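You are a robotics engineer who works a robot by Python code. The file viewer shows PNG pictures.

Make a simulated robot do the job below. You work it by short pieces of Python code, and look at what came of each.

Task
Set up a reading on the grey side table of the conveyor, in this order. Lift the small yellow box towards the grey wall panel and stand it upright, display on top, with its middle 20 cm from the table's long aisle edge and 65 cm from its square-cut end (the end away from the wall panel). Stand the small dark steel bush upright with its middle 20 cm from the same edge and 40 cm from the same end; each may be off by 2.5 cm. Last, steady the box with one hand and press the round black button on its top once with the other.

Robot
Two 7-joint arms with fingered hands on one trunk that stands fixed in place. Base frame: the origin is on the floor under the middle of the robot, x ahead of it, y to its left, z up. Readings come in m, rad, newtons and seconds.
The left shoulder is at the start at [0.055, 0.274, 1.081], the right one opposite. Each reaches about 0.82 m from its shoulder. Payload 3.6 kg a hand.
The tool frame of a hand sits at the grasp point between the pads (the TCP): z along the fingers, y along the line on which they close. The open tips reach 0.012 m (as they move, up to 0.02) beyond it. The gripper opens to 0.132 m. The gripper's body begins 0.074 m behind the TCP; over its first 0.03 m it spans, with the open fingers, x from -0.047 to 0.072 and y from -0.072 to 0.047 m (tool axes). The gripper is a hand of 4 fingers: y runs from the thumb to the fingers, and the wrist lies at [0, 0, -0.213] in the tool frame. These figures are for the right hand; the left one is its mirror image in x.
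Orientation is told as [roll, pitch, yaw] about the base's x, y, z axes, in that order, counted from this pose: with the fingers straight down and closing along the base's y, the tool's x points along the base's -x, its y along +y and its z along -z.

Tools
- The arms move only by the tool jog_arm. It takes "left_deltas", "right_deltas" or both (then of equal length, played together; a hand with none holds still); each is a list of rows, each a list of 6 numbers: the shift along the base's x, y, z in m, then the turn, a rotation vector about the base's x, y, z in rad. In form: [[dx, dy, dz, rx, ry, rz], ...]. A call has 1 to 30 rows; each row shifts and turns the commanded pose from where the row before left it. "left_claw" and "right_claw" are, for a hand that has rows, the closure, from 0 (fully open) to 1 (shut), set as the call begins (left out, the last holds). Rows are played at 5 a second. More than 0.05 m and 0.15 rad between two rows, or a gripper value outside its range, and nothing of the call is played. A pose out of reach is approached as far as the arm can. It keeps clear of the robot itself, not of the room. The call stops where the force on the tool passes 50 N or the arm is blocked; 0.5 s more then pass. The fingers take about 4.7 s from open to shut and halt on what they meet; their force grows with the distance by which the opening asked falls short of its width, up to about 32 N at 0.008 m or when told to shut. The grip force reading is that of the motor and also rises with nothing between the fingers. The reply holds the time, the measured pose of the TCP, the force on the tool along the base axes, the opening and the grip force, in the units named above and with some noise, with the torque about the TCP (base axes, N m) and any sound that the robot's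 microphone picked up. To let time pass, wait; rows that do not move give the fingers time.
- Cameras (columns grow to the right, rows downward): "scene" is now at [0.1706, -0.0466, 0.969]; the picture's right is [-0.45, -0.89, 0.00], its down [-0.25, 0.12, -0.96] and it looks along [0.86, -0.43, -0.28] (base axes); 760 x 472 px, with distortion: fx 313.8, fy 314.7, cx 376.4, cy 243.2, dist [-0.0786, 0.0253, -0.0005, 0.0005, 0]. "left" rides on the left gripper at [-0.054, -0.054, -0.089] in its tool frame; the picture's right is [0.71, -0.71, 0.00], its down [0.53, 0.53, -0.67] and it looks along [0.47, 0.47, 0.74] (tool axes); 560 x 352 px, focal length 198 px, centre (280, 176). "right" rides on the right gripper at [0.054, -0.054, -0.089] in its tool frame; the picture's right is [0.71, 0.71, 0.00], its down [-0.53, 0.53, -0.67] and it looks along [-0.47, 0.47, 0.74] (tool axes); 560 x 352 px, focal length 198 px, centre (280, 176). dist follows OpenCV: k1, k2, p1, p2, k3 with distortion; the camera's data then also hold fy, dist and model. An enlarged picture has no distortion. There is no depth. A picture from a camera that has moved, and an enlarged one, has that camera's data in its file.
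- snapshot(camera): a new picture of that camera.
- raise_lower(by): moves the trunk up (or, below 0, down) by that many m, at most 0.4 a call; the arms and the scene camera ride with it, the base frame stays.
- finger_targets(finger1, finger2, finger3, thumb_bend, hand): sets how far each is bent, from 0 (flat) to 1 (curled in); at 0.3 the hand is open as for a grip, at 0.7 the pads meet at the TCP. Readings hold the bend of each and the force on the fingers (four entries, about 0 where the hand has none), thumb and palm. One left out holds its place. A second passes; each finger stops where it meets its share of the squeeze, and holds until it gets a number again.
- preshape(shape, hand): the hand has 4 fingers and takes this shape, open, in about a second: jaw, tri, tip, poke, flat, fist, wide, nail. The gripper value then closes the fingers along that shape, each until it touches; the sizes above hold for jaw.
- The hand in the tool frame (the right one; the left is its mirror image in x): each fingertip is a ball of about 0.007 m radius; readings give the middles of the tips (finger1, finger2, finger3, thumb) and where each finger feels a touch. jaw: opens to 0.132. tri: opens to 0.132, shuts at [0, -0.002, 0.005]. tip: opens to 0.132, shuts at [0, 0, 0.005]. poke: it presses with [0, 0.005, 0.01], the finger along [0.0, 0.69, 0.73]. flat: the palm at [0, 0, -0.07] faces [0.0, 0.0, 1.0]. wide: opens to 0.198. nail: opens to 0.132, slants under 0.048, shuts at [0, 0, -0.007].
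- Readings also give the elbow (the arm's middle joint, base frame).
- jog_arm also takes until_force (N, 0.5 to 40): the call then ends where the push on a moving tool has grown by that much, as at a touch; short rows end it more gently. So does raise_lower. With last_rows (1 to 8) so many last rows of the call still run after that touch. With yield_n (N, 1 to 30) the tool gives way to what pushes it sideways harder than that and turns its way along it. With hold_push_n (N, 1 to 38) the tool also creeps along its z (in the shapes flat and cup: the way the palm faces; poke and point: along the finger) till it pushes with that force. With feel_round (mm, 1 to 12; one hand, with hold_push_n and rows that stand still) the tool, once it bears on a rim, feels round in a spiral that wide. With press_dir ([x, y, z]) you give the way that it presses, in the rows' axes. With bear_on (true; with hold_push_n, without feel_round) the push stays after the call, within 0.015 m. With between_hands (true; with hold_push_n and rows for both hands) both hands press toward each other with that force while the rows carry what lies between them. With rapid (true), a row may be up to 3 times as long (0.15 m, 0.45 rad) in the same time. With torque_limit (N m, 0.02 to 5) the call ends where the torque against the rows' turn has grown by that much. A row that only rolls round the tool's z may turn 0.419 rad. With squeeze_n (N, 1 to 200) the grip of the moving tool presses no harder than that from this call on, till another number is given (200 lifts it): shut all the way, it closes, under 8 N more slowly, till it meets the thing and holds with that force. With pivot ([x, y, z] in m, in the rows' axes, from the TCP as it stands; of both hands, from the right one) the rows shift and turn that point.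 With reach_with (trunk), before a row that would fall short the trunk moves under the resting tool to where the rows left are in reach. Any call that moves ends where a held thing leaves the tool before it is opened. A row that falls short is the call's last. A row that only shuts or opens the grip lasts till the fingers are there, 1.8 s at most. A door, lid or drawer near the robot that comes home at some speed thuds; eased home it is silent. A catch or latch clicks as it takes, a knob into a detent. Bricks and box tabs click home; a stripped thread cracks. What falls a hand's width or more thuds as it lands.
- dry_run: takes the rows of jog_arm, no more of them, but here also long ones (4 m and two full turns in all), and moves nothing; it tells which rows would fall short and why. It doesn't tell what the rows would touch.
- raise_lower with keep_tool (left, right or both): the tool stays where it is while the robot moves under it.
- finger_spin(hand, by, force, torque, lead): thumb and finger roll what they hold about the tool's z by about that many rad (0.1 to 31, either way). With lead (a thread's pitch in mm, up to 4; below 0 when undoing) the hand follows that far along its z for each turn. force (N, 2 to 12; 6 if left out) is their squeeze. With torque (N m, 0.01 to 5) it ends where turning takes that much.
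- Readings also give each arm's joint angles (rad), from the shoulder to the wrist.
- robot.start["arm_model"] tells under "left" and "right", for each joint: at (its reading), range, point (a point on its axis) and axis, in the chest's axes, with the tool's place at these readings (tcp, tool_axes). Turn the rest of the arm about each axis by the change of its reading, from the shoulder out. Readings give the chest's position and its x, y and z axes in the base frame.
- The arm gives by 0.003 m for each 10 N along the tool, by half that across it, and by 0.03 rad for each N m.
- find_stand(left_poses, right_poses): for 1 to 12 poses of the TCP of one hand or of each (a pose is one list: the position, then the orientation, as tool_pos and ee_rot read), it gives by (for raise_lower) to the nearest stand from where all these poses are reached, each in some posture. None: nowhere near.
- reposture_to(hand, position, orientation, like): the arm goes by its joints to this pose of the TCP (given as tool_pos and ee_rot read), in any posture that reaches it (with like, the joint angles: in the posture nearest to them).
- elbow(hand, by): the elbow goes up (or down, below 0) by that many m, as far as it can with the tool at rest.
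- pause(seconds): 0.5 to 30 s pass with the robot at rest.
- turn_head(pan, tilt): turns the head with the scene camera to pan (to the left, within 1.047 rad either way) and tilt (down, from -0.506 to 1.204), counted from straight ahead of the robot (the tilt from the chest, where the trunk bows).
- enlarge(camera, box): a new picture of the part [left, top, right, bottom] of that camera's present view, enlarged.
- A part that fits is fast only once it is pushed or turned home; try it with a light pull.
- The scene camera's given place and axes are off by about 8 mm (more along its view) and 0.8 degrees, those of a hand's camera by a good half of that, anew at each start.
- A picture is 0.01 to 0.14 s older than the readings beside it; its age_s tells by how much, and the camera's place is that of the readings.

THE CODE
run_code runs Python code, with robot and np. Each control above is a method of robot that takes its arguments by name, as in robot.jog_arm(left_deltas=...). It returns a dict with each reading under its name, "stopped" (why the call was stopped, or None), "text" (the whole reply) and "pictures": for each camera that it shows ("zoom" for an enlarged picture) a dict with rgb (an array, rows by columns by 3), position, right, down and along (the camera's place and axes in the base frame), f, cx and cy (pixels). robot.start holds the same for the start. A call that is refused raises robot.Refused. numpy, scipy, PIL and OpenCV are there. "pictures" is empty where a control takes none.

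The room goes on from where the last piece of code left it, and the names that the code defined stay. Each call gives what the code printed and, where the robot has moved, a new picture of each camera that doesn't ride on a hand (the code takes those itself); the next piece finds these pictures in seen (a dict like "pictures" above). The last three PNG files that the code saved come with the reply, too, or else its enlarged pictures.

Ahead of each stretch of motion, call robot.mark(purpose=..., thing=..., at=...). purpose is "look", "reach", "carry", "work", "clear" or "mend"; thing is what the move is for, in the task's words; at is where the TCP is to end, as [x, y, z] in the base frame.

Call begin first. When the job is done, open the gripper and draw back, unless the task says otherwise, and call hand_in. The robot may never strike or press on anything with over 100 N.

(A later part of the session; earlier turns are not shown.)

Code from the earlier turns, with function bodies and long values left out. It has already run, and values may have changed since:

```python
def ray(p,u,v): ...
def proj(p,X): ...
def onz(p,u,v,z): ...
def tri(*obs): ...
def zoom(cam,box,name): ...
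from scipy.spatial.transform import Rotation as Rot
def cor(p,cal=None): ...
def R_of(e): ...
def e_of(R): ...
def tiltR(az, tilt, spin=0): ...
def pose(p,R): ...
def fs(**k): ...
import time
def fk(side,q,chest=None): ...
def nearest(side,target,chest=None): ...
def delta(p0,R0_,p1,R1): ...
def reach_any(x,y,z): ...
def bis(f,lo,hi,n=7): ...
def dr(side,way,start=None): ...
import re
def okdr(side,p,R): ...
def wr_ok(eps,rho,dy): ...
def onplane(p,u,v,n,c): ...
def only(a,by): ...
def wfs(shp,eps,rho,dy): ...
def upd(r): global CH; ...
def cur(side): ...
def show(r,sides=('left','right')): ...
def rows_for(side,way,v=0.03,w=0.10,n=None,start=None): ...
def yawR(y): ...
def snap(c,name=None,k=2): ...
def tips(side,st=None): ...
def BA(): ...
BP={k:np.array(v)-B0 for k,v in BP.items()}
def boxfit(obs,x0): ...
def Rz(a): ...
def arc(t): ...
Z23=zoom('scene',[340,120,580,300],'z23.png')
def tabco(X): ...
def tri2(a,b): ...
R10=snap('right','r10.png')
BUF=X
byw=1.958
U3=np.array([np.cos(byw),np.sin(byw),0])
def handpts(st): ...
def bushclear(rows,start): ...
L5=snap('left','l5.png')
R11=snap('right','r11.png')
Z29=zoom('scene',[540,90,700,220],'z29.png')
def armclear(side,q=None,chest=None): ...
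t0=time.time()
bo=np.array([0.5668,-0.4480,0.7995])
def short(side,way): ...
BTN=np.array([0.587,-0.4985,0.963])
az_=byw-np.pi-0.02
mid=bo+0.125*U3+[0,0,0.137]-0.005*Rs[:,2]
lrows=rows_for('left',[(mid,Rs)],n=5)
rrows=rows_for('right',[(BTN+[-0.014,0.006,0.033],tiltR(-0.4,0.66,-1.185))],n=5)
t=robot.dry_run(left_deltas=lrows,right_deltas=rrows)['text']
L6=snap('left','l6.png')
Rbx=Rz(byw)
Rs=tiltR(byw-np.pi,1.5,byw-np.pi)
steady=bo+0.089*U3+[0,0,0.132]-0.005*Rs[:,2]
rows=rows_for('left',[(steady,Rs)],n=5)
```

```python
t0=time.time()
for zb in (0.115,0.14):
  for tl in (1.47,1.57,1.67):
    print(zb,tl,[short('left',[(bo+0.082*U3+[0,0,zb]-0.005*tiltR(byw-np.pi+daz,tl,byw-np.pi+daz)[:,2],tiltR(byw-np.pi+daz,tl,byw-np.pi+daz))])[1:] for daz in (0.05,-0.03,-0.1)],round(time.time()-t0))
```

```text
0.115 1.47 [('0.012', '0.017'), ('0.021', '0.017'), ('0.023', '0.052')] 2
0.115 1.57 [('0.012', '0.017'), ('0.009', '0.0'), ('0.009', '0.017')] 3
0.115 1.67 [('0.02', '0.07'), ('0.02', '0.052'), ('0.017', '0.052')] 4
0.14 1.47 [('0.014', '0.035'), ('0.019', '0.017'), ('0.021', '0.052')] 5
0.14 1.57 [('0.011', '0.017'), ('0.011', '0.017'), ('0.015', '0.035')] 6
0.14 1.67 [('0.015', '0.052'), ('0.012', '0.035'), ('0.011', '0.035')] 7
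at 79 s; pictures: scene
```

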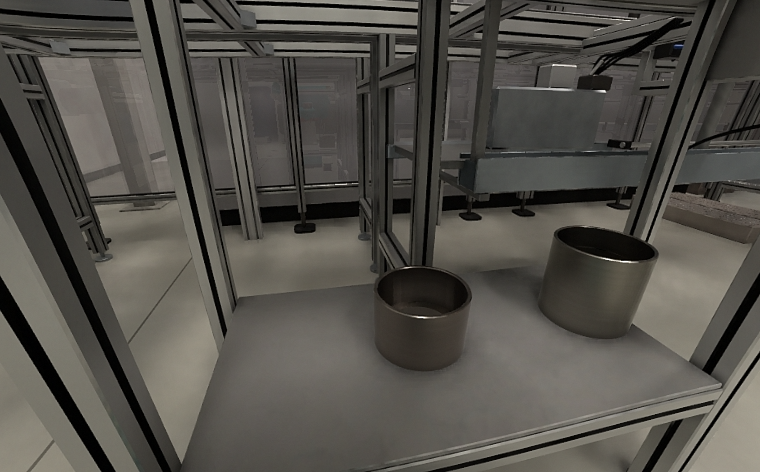

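```python
Rs=tiltR(byw-np.pi-0.01,1.5,byw-np.pi-0.01)
steady=bo+0.092*U3+[0,0,0.13]-0.005*Rs[:,2]
rows=rows_for('left',[(steady,Rs)],n=5)
print(steady,robot.dry_run(left_deltas=rows)['text'])
robot.mark(purpose='reach',thing='small yellow box, to steady it',at=[float(v) for v in steady])
r=upd(robot.jog_arm(left_deltas=rows,left_claw=0.25));show(r,('left',))
tb_=(tips('left')-bo)@Rbx;print(tb_,armclear('left'))
if max(tb_[1,0],tb_[3,0])<0.097 and abs(tb_[1,1]+tb_[3,1])<0.008:
    robot.mark(purpose='work',thing='small yellow box, steady it',at=[float(v) for v in steady])
    r=upd(robot.jog_arm(left_deltas=[[0]*6]*3,left_claw=1.0,squeeze_n=14));show(r,('left',))
    print((tips('left')-bo)@Rbx)
L7=snap('left','l7.png');R13=snap('right','r13.png')
```

```text
[ 0.5302 -0.3582  0.9299] every row is in reach
left fingertips at the last pose, as now bent (base frame): [[0.529, -0.356, 1.025], [0.587, -0.341, 0.928], [0.524, -0.343, 0.834], [0.475, -0.385, 0.928]]
stopped: None
   time: 80.4
   left_tool_pos: [0.5279, -0.3558, 0.9303]
   left_ee_rot: [-0.058, -1.499, -1.136]
   left_wrist_force: [0.3, 0.8, 0.3]
   left_wrist_torque: [0.05, 0.03, -0.02]
   left_opening: 0.0992
   left_gripper_force: 0.0
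   left_shape: tip
   left_bend: [0.05, 0.4, 0.07, 0.4]
   left_finger forces: [0.1, 0.0, 0.7, 0.0, 0.0, 0.0]
   left_fingertips: [[-0.0953, 0.0001, -0.0091], [-0.0007, 0.0556, 0.0065], [0.0946, -0.0001, -0.0072], [0.0003, -0.0559, 0.0047]]
   left_touch: [-, -, [0.093, -0.0004, -0.0008], -]
   left_joint angles: [2.765, 0.134, -1.595, 0.885, -1.524, 0.176, -0.874]
   left_elbow: [0.3535, 0.1106, 0.9076]
   left joints allow a turn about the tool's z of: [2.094, -3.142]
   trunk travel left (down, up): [-0.001, 0.674]
   chest position: [0.0993, -0.0007, 0.7246]
   chest axes: [[0.8826, 0.0, -0.4702], [0.0, 1.0, 0.0], [0.4702, 0.0, 0.8826]]
   head pan, tilt: [-0.202, 0.401]
[[ 0.1023  0.0007  0.2265]
 [ 0.093  -0.0543  0.1308]
 [ 0.114   0.0016  0.037 ]
 [ 0.096   0.0572  0.1304]] (0.097, array([[ 0.1406,  0.2705,  0.7462],
       [ 0.3547,  0.1106,  0.91  ],
       [ 0.4501, -0.16  ,  0.9479]]))
stopped: None
   time: 82.6
   left_tool_pos: [0.5279, -0.3557, 0.9299]
   left_ee_rot: [-0.038, -1.493, -1.155]
   left_wrist_force: [2.0, -1.2, 1.6]
   left_mean force: [0.35, 0.31, 0.01]
   left_wrist_torque: [0.16, 0.06, -0.01]
   left_opening: 0.0732
   left_gripper_force: 13.9
   left_shape: tip
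   left_bend: [0.15, 0.48, 0.1, 0.48]
   left_finger forces: [0.0, 14.5, 2.0, 0.0, 12.7, 0.0]
   left_fingertips: [[-0.0868, -0.0001, -0.0023], [0.0003, 0.0437, 0.0054], [0.0927, 0.0004, -0.006], [0.0002, -0.0423, 0.0053]]
   left_touch: [-, [-0.0008, 0.0404, 0.0046], [0.0914, 0.0008, -0.0009], [0.0001, -0.0402, 0.0047]]
   left_joint angles: [2.765, 0.134, -1.592, 0.887, -1.52, 0.182, -0.883]
   left_elbow: [0.3555, 0.1133, 0.9077]
   left joints allow a turn about the tool's z of: [2.094, -3.142]
   trunk travel left (down, up): [-0.001, 0.674]
   chest position: [0.0994, -0.0008, 0.7246]
   chest axes: [[0.8825, 0.0001, -0.4704], [0.0, 1.0, 0.0001], [0.4704, -0.0001, 0.8825]]
   head pan, tilt: [-0.202, 0.401]
[[ 0.0957  0.0011  0.2171]
 [ 0.0944 -0.0425  0.1296]
 [ 0.1133  0.0009  0.0384]
 [ 0.0953  0.0435  0.1299]]
at 83 s; pictures: scene, l7.png, r13.png
```

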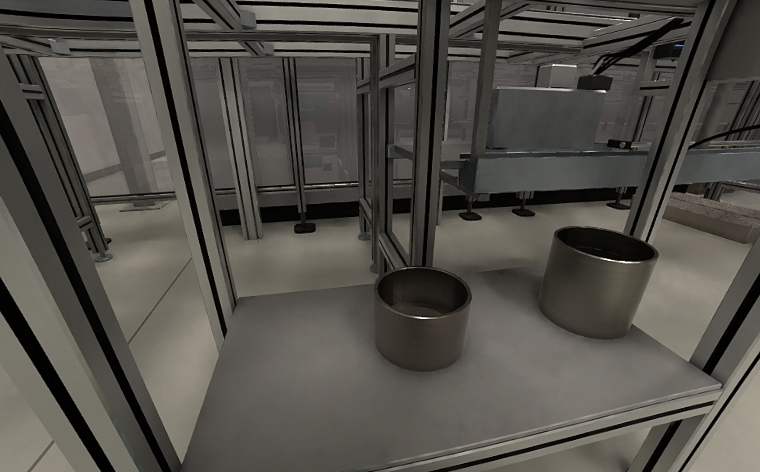

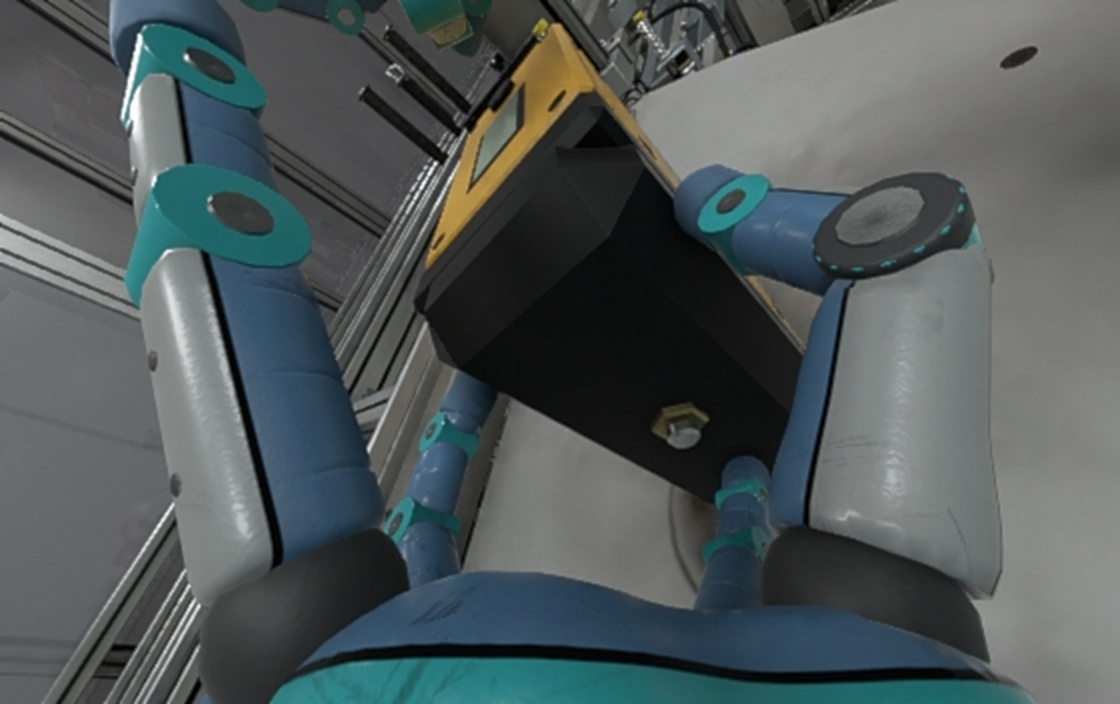

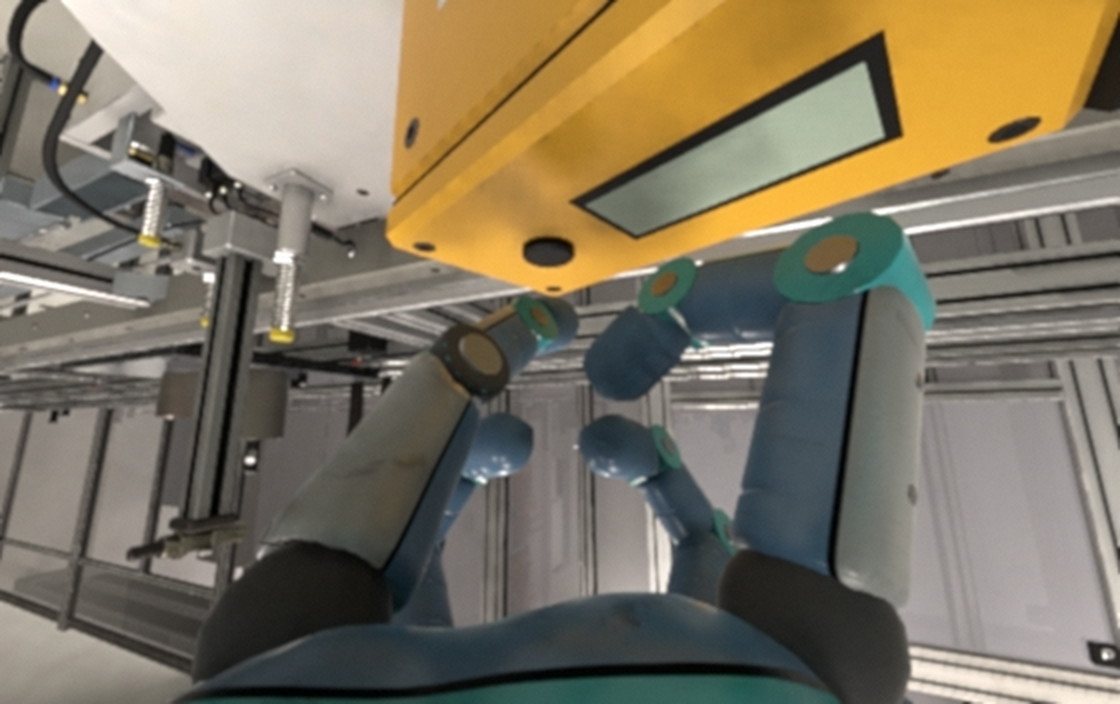

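```python
X,e=tri((cor(R11),278.5,110.5),(cor(R10),281.3,121.5),(cor(R13),274.3,127),(cor(L7),249.5,46.5),(cor(Z29),413,332));print(X,e)
BTN=X.copy()
Rb=tiltR(-0.4,0.62,-1.185)
tipT=np.array([-0.0003,0.0002,0.0045])
hov=BTN+[0.001,0,0.013]-Rb@tipT
rows=rows_for('right',[(hov,Rb)],n=4)
t=robot.dry_run(right_deltas=rows+[[0,0,-0.012,0,0,0]])['text'];print(t)
robot.mark(purpose='reach',thing='round black button',at=[float(v) for v in hov-[0,0,0.006]])
if 'every row' in t:
    r=upd(robot.jog_arm(right_deltas=rows));show(r)
print(tips('right')[3]-BTN)
R14=snap('right','r14.png')
Z30=zoom('right',[210,100,360,200],'z30.png');Z30['cam']='right'
Z31=zoom('left',[190,0,310,80],'z31.png');Z31['cam']='left'
```

```text
[ 0.5862 -0.4982  0.9628] [0.0007, 0.0008, 0.0009, 0.0008, 0.0005]
every row is in reach
right fingertips at the last pose, as now bent (base frame): [[0.566, -0.473, 0.981], [0.587, -0.482, 0.997], [0.577, -0.507, 0.996], [0.588, -0.497, 0.963]]
stopped: None
   time: 83.9
   left_tool_pos: [0.5276, -0.3554, 0.9298]
   left_ee_rot: [-0.038, -1.49, -1.152]
   left_wrist_force: [4.2, -0.5, 1.3]
   left_wrist_torque: [0.25, 0.12, -0.01]
   left_opening: 0.0732
   left_gripper_force: 13.6
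   left_shape: tip
   left_bend: [0.24, 0.48, 0.1, 0.48]
   left_finger forces: [0.0, 14.7, 3.1, 0.0, 12.5, 0.0]
   left_fingertips: [[-0.0793, 0.0002, 0.0033], [0.0003, 0.0437, 0.0054], [0.092, 0.0005, -0.0049], [0.0002, -0.0423, 0.0053]]
   left_touch: [-, [-0.0004, 0.0397, 0.005], [0.0909, 0.0002, -0.0002], [0.0002, -0.0399, 0.0043]]
   left_joint angles: [2.765, 0.136, -1.592, 0.888, -1.518, 0.185, -0.883]
   left_elbow: [0.3555, 0.1133, 0.9077]
   right_tool_pos: [0.5864, -0.4969, 0.9797]
   right_ee_rot: [0.467, -0.427, -1.287]
   right_wrist_force: [-0.2, -0.3, 0.8]
   right_wrist_torque: [0.01, 0.01, -0.03]
   right_opening: 0.0
   right_gripper_force: 0.1
   right_shape: poke
   right_bend: [0.77, 0.77, 0.77, 0.91]
   right_finger forces: [0.0, 0.1, 0.0, 0.0, 0.0, 0.0]
   right_fingertips: [[0.0189, 0.0, -0.0273], [-0.0003, 0.0188, -0.0275], [-0.0194, 0.0, -0.0258], [-0.0008, 0.0002, 0.0045]]
   right_joint angles: [2.724, 1.382, -1.222, 1.002, 1.274, -1.972, -0.344]
   right_elbow: [0.3027, -0.4749, 0.9185]
   right joints allow a turn about the tool's z of: [3.316, -2.618]
   trunk travel left (down, up): [-0.001, 0.674]
   chest position: [0.0994, -0.0008, 0.7246]
   chest axes: [[0.8824, 0.0001, -0.4705], [0.0, 1.0, 0.0001], [0.4705, -0.0001, 0.8824]]
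   head pan, tilt: [-0.202, 0.401]
[ 0.003  -0.0003  0.0136]
at 84 s; pictures: scene, r14.png, z30.png, z31.png
```

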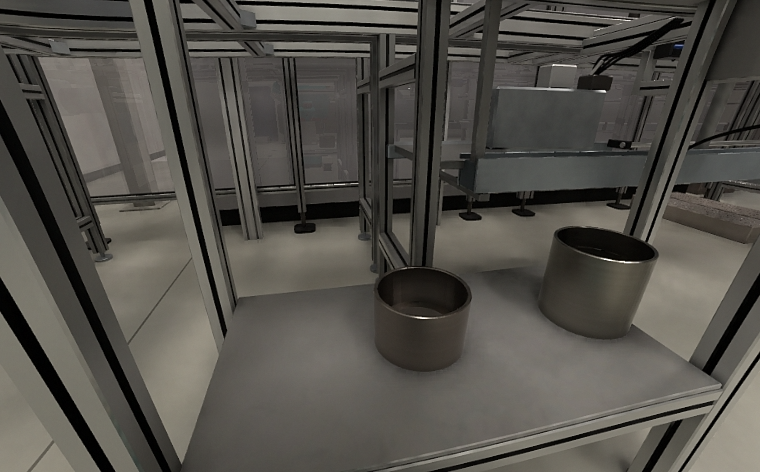

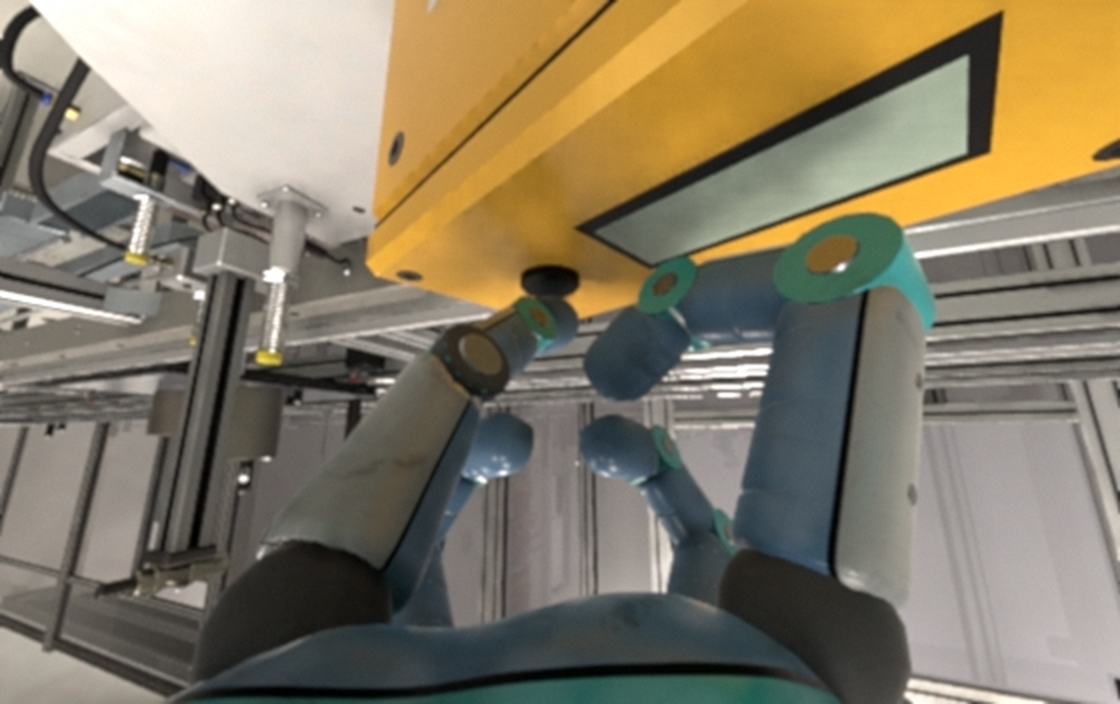

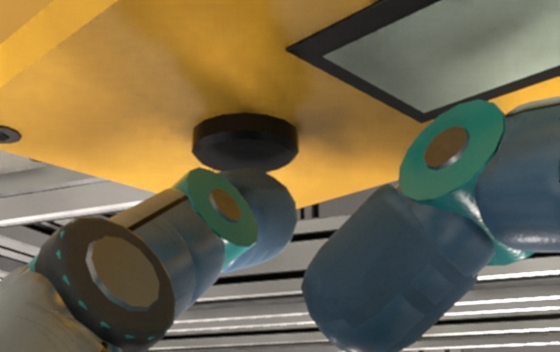

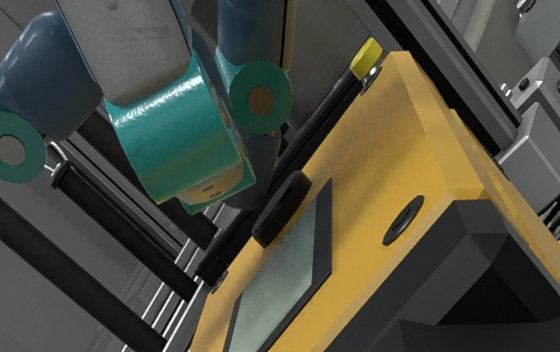

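```python
p,R=cur('right')
robot.mark(purpose='work',thing='round black button',at=[float(v) for v in p+[-0.002,0,-0.011]])
rows=[[-0.001,0,-0.003,0,0,0],[-0.001,0,-0.003,0,0,0]]+[[0,0,-0.0015,0,0,0]]*8
r=upd(robot.jog_arm(right_deltas=rows,until_force=8));show(r)
print(tips('right')[3]-BTN)
Z32=zoom('right',[210,100,360,200],'z32.png');Z32['cam']='right'
Z33=zoom('left',[190,0,310,80],'z33.png');Z33['cam']='left'
R15=snap('right','r15.png')
```

```text
stopped: stopped in row 9 (right hand): the force on the tool changed by as much as was asked; the commanded pose now lies on the row's line, as far along as the tool got
   time: 86.1
   left_tool_pos: [0.5282, -0.355, 0.93]
   left_ee_rot: [-0.036, -1.486, -1.155]
   left_wrist_force: [5.2, -4.9, 3.3]
   left_wrist_torque: [0.18, 0.06, -0.01]
   left_opening: 0.0732
   left_gripper_force: 13.4
   left_shape: tip
   left_bend: [0.24, 0.48, 0.11, 0.48]
   left_finger forces: [0.0, 14.5, 2.5, 0.1, 12.4, 0.1]
   left_fingertips: [[-0.0793, 0.0002, 0.0033], [0.0003, 0.0437, 0.0054], [0.0912, -0.0009, -0.0056], [0.0002, -0.0423, 0.0053]]
   left_touch: [-, [-0.0002, 0.0399, 0.0054], [0.0909, -0.0003, -0.0004], [-0.0002, -0.0394, 0.0057]]
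   left_joint angles: [2.765, 0.136, -1.588, 0.888, -1.515, 0.192, -0.89]
   left_elbow: [0.3555, 0.1133, 0.9077]
   right_tool_pos: [0.5828, -0.4956, 0.9708]
   right_ee_rot: [0.471, -0.426, -1.287]
   right_wrist_force: [0.7, 1.6, 6.6]
   right_wrist_torque: [0.01, -0.04, 0.02]
   right_opening: 0.0
   right_gripper_force: 0.0
   right_shape: poke
   right_bend: [0.77, 0.77, 0.77, 0.91]
   right_finger forces: [0.0, 0.1, 0.1, 0.0, 5.2, 0.1]
   right_fingertips: [[0.0189, 0.0, -0.0273], [-0.0003, 0.0188, -0.0275], [-0.0194, 0.0, -0.0258], [0.0002, 0.0016, 0.0039]]
   right_touch: [-, -, -, [0.0034, 0.0035, 0.011]]
   right_joint angles: [2.695, 1.417, -1.204, 1.073, 1.297, -1.974, -0.304]
   right_elbow: [0.297, -0.485, 0.9142]
   right joints allow a turn about the tool's z of: [3.316, -2.618]
   trunk travel left (down, up): [-0.002, 0.674]
   chest position: [0.0992, -0.0007, 0.7247]
   chest axes: [[0.8826, 0.0, -0.4702], [0.0, 1.0, -0.0001], [0.4702, 0.0001, 0.8826]]
   head pan, tilt: [-0.202, 0.401]
   heard: click
   stopped in row 9 (right hand): the force on the tool changed by as much as was asked; the commanded pose now lies on the row's line, as far along as the tool got
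[-0.0001  0.0026  0.0054]
at 86 s; pictures: scene, z32.png, z33.png, r15.png
```

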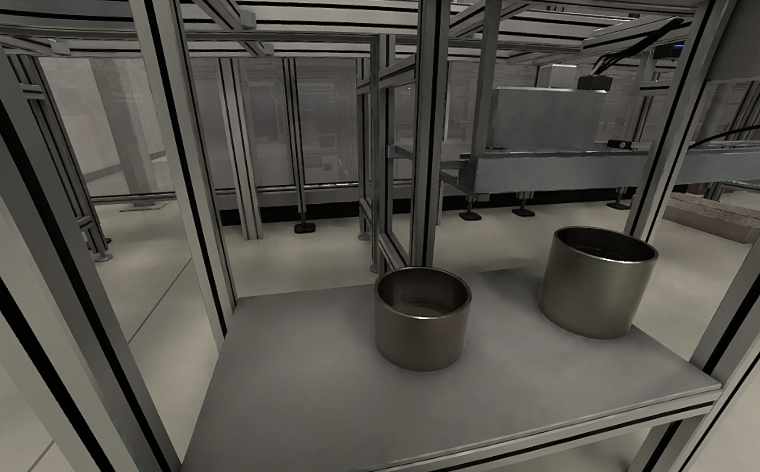

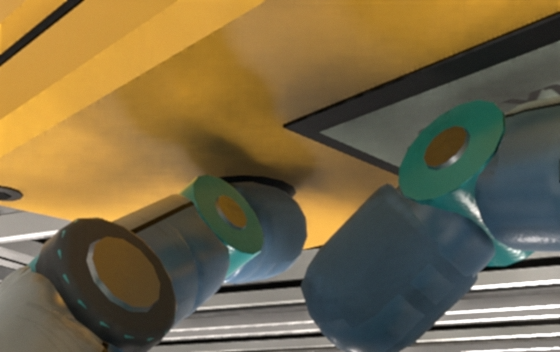

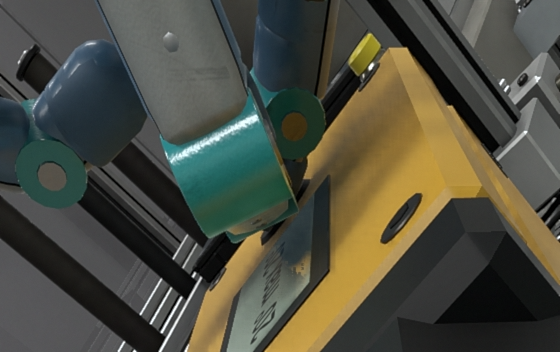

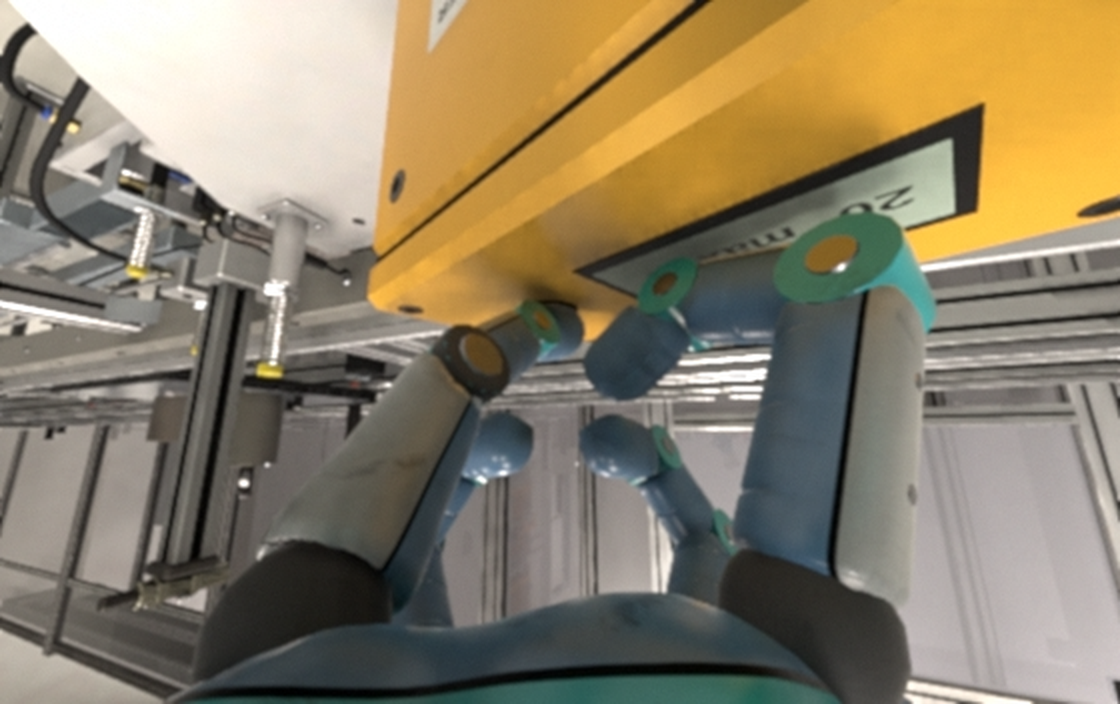

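```python
p,R=cur('right')
upr=BTN+[-0.025,0.01,0.06]
rows=rows_for('right',[(p+[-0.002,0,0.014],tiltR(-0.4,0.635,-1.185)),(upr,tiltR(-0.4,0.76,-1.185))],n=5)
t=robot.dry_run(right_deltas=rows)['text'];print(t)
robot.mark(purpose='clear',thing='round black button',at=[float(v) for v in upr])
r=upd(robot.jog_arm(right_deltas=rows));show(r,('right',))
p,R=cur('left')
back=p+0.065*U3+[0,0,0.02]
robot.mark(purpose='clear',thing='small yellow box',at=[float(v) for v in back])
r=upd(robot.jog_arm(left_deltas=[[0]*6],left_claw=0.0));print(r['left_opening'],r['left_finger forces'],r['text'].split('\n')[-2:])
if r['left_opening']>0.088:
    rows=rows_for('left',[(back,R)],n=6)
    t=robot.dry_run(left_deltas=rows)['text'];print(t,bushclear(rows,cur('left')))
    if 'every row' in t:
        r=upd(robot.jog_arm(left_deltas=rows));show(r,('left',))
print(armclear('left'),armclear('right'))
R16=snap('right','r16.png');L8=snap('left','l8.png')
```

```text
every row is in reach
right fingertips at the last pose, as now bent (base frame): [[0.541, -0.465, 1.031], [0.559, -0.473, 1.05], [0.55, -0.498, 1.049], [0.566, -0.489, 1.019]]
stopped: None
   time: 87.5
   right_tool_pos: [0.5627, -0.4903, 1.0201]
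   right_ee_rot: [0.588, -0.501, -1.344]
   right_wrist_force: [-0.2, 0.2, -0.6]
   right_wrist_torque: [0.01, 0.0, 0.01]
   right_opening: 0.0
   right_gripper_force: 0.0
   right_shape: poke
   right_bend: [0.77, 0.77, 0.77, 0.9]
   right_finger forces: [0.0, 0.0, 0.0, 0.0, 0.0, 0.1]
   right_fingertips: [[0.0189, 0.0, -0.0273], [-0.0003, 0.0188, -0.0275], [-0.0194, 0.0, -0.0258], [0.0002, 0.0006, 0.0059]]
   right_joint angles: [2.791, 1.4, -1.173, 1.089, 1.208, -1.988, -0.314]
   right_elbow: [0.2884, -0.4772, 0.9277]
   right joints allow a turn about the tool's z of: [3.316, -2.618]
   trunk travel left (down, up): [-0.002, 0.674]
   chest position: [0.0993, -0.0008, 0.7246]
   chest axes: [[0.8825, 0.0001, -0.4703], [0.0, 1.0, 0.0002], [0.4703, -0.0002, 0.8825]]
   head pan, tilt: [-0.202, 0.401]
0.1314 [0.0, 0.0, 0.0, 0.0, 0.1, 0.1] ['chest axes: [[0.8826, 0.0, -0.4702], [0.0, 1.0, 0.0001], [0.4702, -0.0001, 0.8826]]', 'head pan, tilt: [-0.202, 0.401]']
every row is in reach
left fingertips at the last pose, as now bent (base frame): [[0.504, -0.295, 1.045], [0.574, -0.274, 0.948], [0.498, -0.282, 0.855], [0.438, -0.328, 0.949]] [0.0721 0.0712 0.069  0.0671 0.0648 0.0643]
stopped: None
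   time: 91.2
   left_tool_pos: [0.5042, -0.2948, 0.9479]
   left_ee_rot: [0.026, -1.491, -1.215]
   left_wrist_force: [-0.6, -0.8, -0.4]
   left_wrist_torque: [-0.03, 0.0, 0.03]
   left_opening: 0.1315
   left_gripper_force: 0.1
   left_shape: tip
   left_bend: [0.06, 0.3, 0.06, 0.3]
   left_finger forces: [0.0, 0.0, 0.0, 0.0, 0.0, 0.1]
   left_fingertips: [[-0.0961, -0.0005, -0.0082], [0.0, 0.0733, 0.0048], [0.0957, 0.0002, -0.0082], [0.0003, -0.0731, 0.0047]]
   left_joint angles: [2.695, 0.387, -1.395, 1.29, -2.049, 0.37, -0.483]
   left_elbow: [0.3844, 0.1837, 0.9232]
   left joints allow a turn about the tool's z of: [3.491, -1.92]
   trunk travel left (down, up): [-0.002, 0.674]
   chest position: [0.0994, -0.0008, 0.7244]
   chest axes: [[0.8823, 0.0001, -0.4706], [0.0, 1.0, 0.0002], [0.4706, -0.0002, 0.8823]]
   head pan, tilt: [-0.202, 0.401]
(0.091, array([[ 0.1416,  0.2705,  0.745 ],
       [ 0.3847,  0.1849,  0.9233],
       [ 0.4236, -0.0986,  0.9667]])) (0.143, array([[ 0.1405, -0.2719,  0.7464],
       [ 0.29  , -0.4783,  0.9285],
       [ 0.4289, -0.4328,  1.1784]]))
at 91 s; pictures: scene, r16.png, l8.png
```

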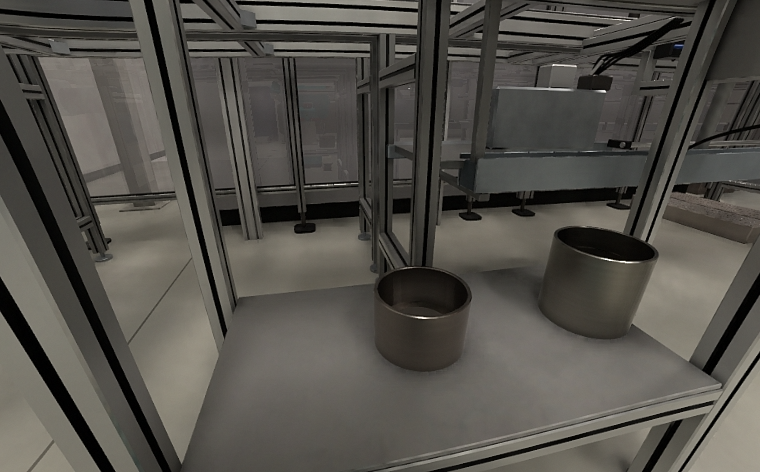

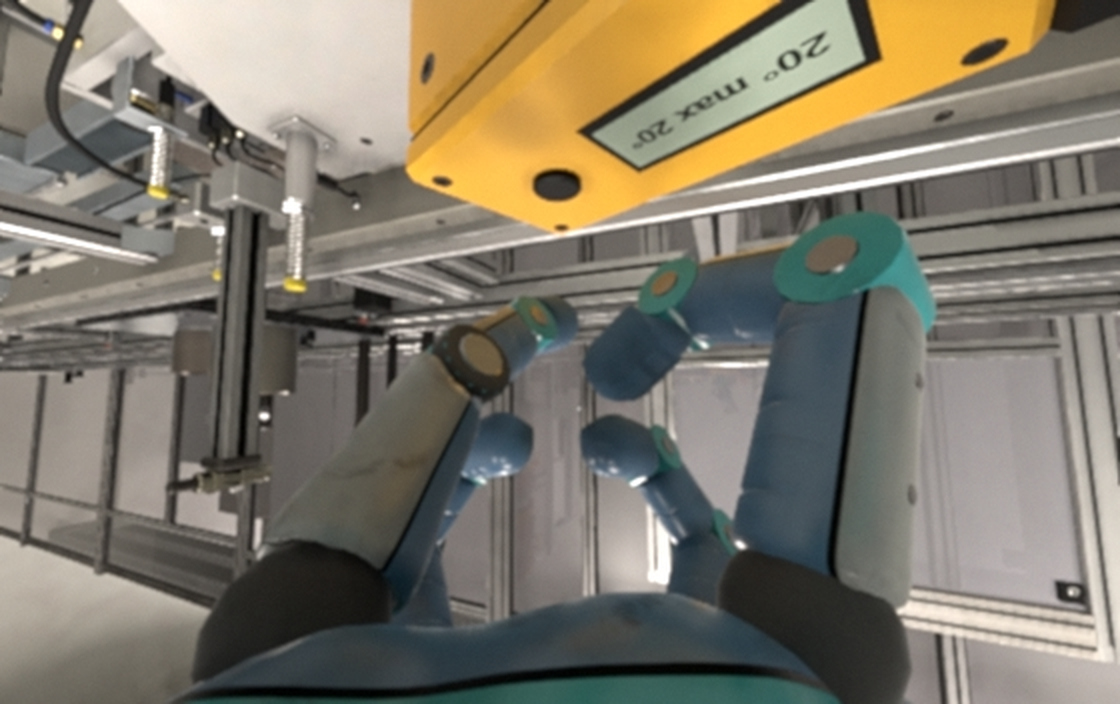

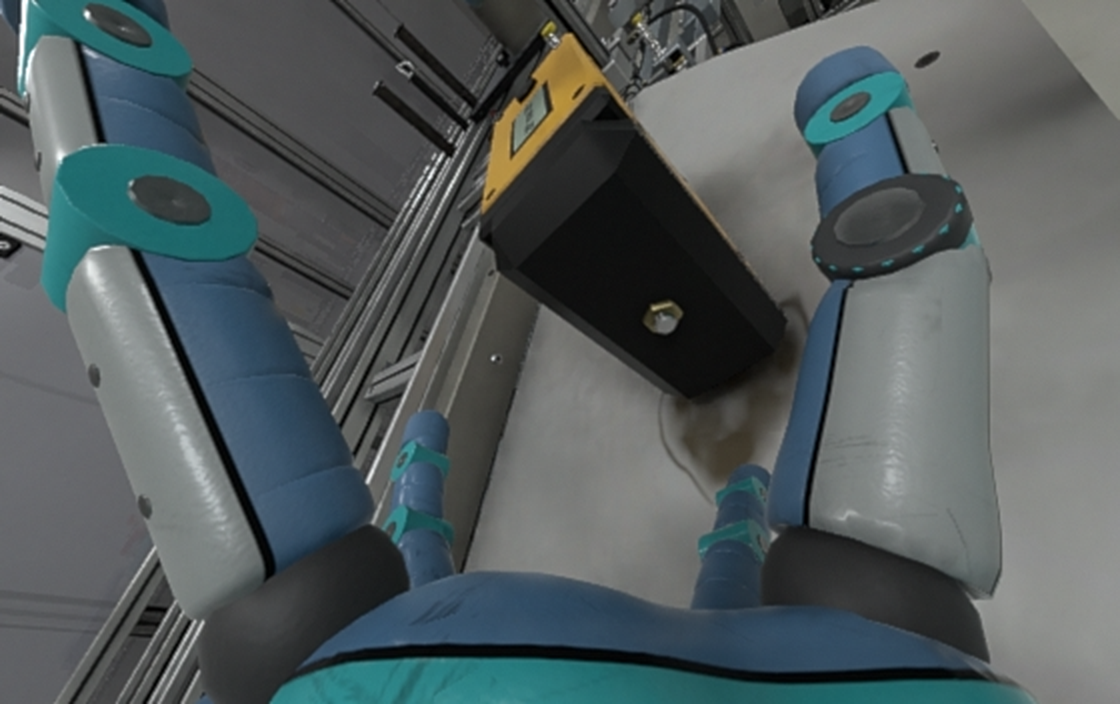

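```python
p,R=cur('right')
robot.mark(purpose='clear',thing='small yellow box and bush',at=[float(v) for v in p+[0,0,0.33]])
r=upd(robot.raise_lower(by=0.33));print(r['stopped'])
r=upd(robot.preshape(shape='jaw',hand='right'));show(r)
Z34=zoom('scene',[400,110,700,310],'z34.png');Z34['cam']='scene'
R17=snap('right','r17.png');L9=snap('left','l9.png')
```

```text
None
stopped: None
   time: 96.7
   left_tool_pos: [0.4822, -0.2956, 1.3028]
   left_ee_rot: [0.677, -1.496, -1.866]
   left_wrist_force: [-0.3, 0.4, 0.7]
   left_wrist_torque: [0.0, -0.01, -0.02]
   left_opening: 0.1315
   left_gripper_force: 0.1
   left_shape: tip
   left_bend: [0.06, 0.3, 0.05, 0.3]
   left_finger forces: [0.0, 0.0, 0.0, 0.0, 0.0, 0.0]
   left_fingertips: [[-0.0961, -0.0005, -0.0082], [0.0, 0.0733, 0.0048], [0.0951, 0.0006, -0.0089], [0.0003, -0.0731, 0.0047]]
   left_joint angles: [2.281, 0.225, -1.353, 0.96, -1.351, 0.253, -1.265]
   left_elbow: [0.2966, 0.1646, 1.2528]
   right_tool_pos: [0.5623, -0.4891, 1.3512]
   right_ee_rot: [0.583, -0.503, -1.343]
   right_wrist_force: [-0.6, 1.2, 0.2]
   right_wrist_torque: [0.02, -0.03, 0.02]
   right_opening: 0.1295
   right_gripper_force: 0.0
   right_shape: jaw
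   right_bend: [0.31, 0.31, 0.32, 0.31]
   right_finger forces: [0.1, 0.2, 0.1, 0.1, 0.0, 0.0]
   right_fingertips: [[0.0699, 0.0001, 0.006], [0.0001, 0.0706, 0.0057], [-0.0697, 0.0002, 0.0061], [-0.0003, -0.0722, 0.0057]]
   right_joint angles: [2.136, 1.011, -0.642, 0.641, 0.752, -1.88, -0.557]
   right_elbow: [0.2683, -0.4085, 1.2699]
   trunk travel left (down, up): [-0.332, 0.344]
   chest position: [0.0164, -0.0003, 1.0545]
   chest axes: [[0.9972, 0.0, -0.0744], [0.0, 1.0, 0.0001], [0.0744, -0.0001, 0.9972]]
   head pan, tilt: [-0.202, 0.401]
at 97 s; pictures: scene, z34.png, r17.png, l9.png
```

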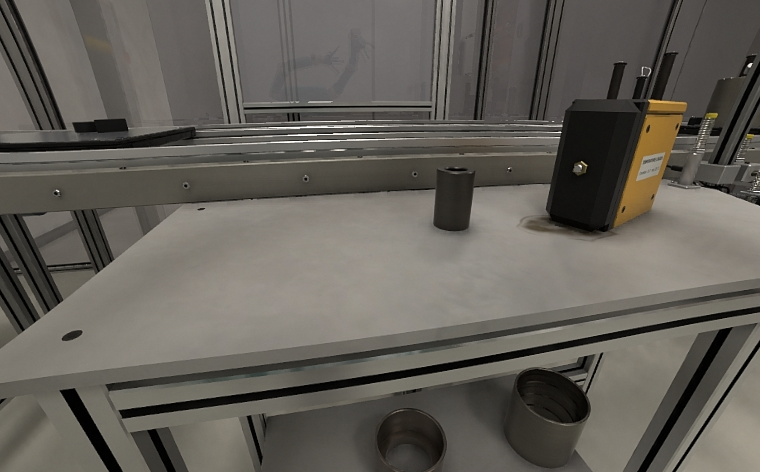

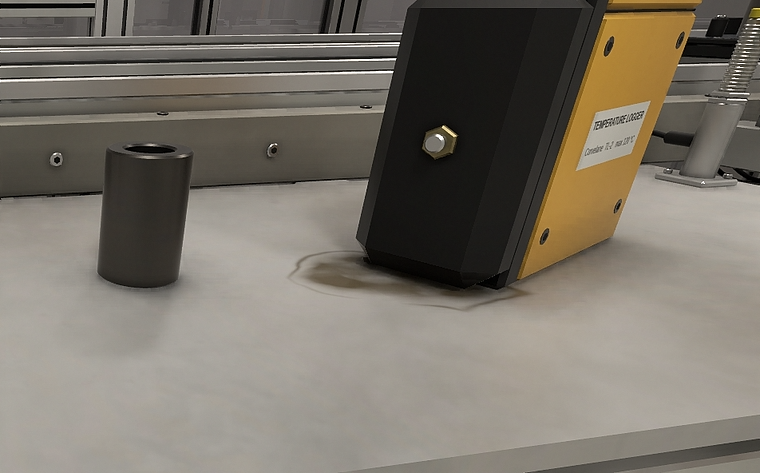

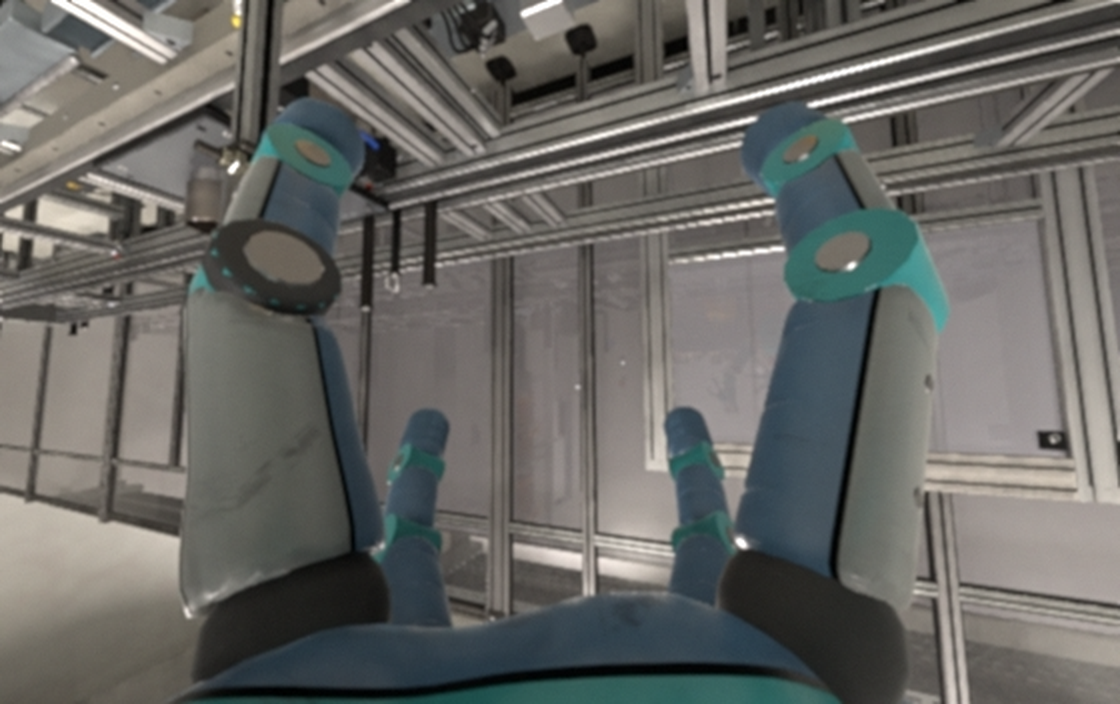

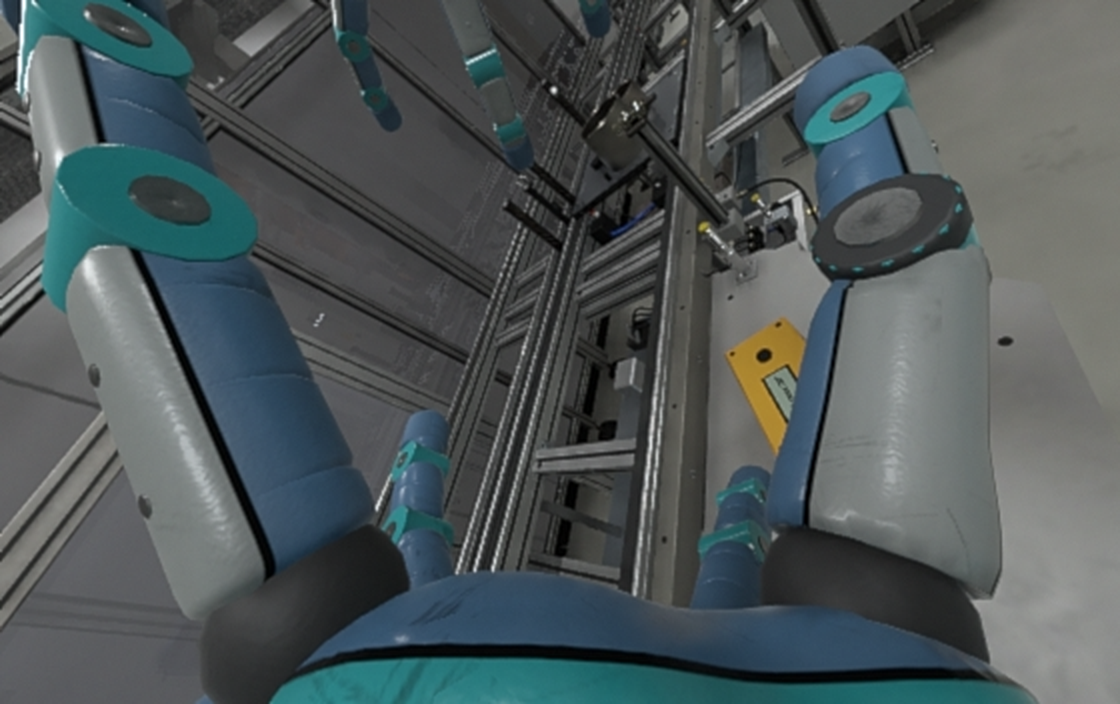

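```python
BP['probe']=np.array([0.114,0,0.0795])
bpf,bRf=boxfit([(Z34,'s_nl',618,206),(Z34,'s_nu',680,40),(Z34,'s_fl',544,236),(Z34,'s_fu',608.5,45.5),(Z34,'probe',432,144),
               (L9,'btn',382.3,177.7),(L9,'t_nl',389.3,162.3),(L9,'t_nr',366.3,177),(R16,'btn',278.5,93.3),(R16,'t_fr',492.5,26),(R16,'t_nl',221,90.5)],np.r_[0.56,-0.43,0.8,0,0,1.97])
print(Rot.from_matrix(bRf).as_euler('xyz'),'box middle',tabco(bpf+bRf@[0.006,0,0.08]))
c=cor(Z34)
print('bush',tabco(onz(c,149,149,0.874)),'expected px',proj(c,BUF))
```

```text
rms mm 0.9482307400662274
[ 0.0101 -0.006   1.9622] box middle [0.1942 0.6407]
bush [0.1986 0.4007] expected px [149.6345 149.0129]
at 97 s; pictures: none, as the robot has not moved
```

Request:
hand_in()

```text
Handed in.
```

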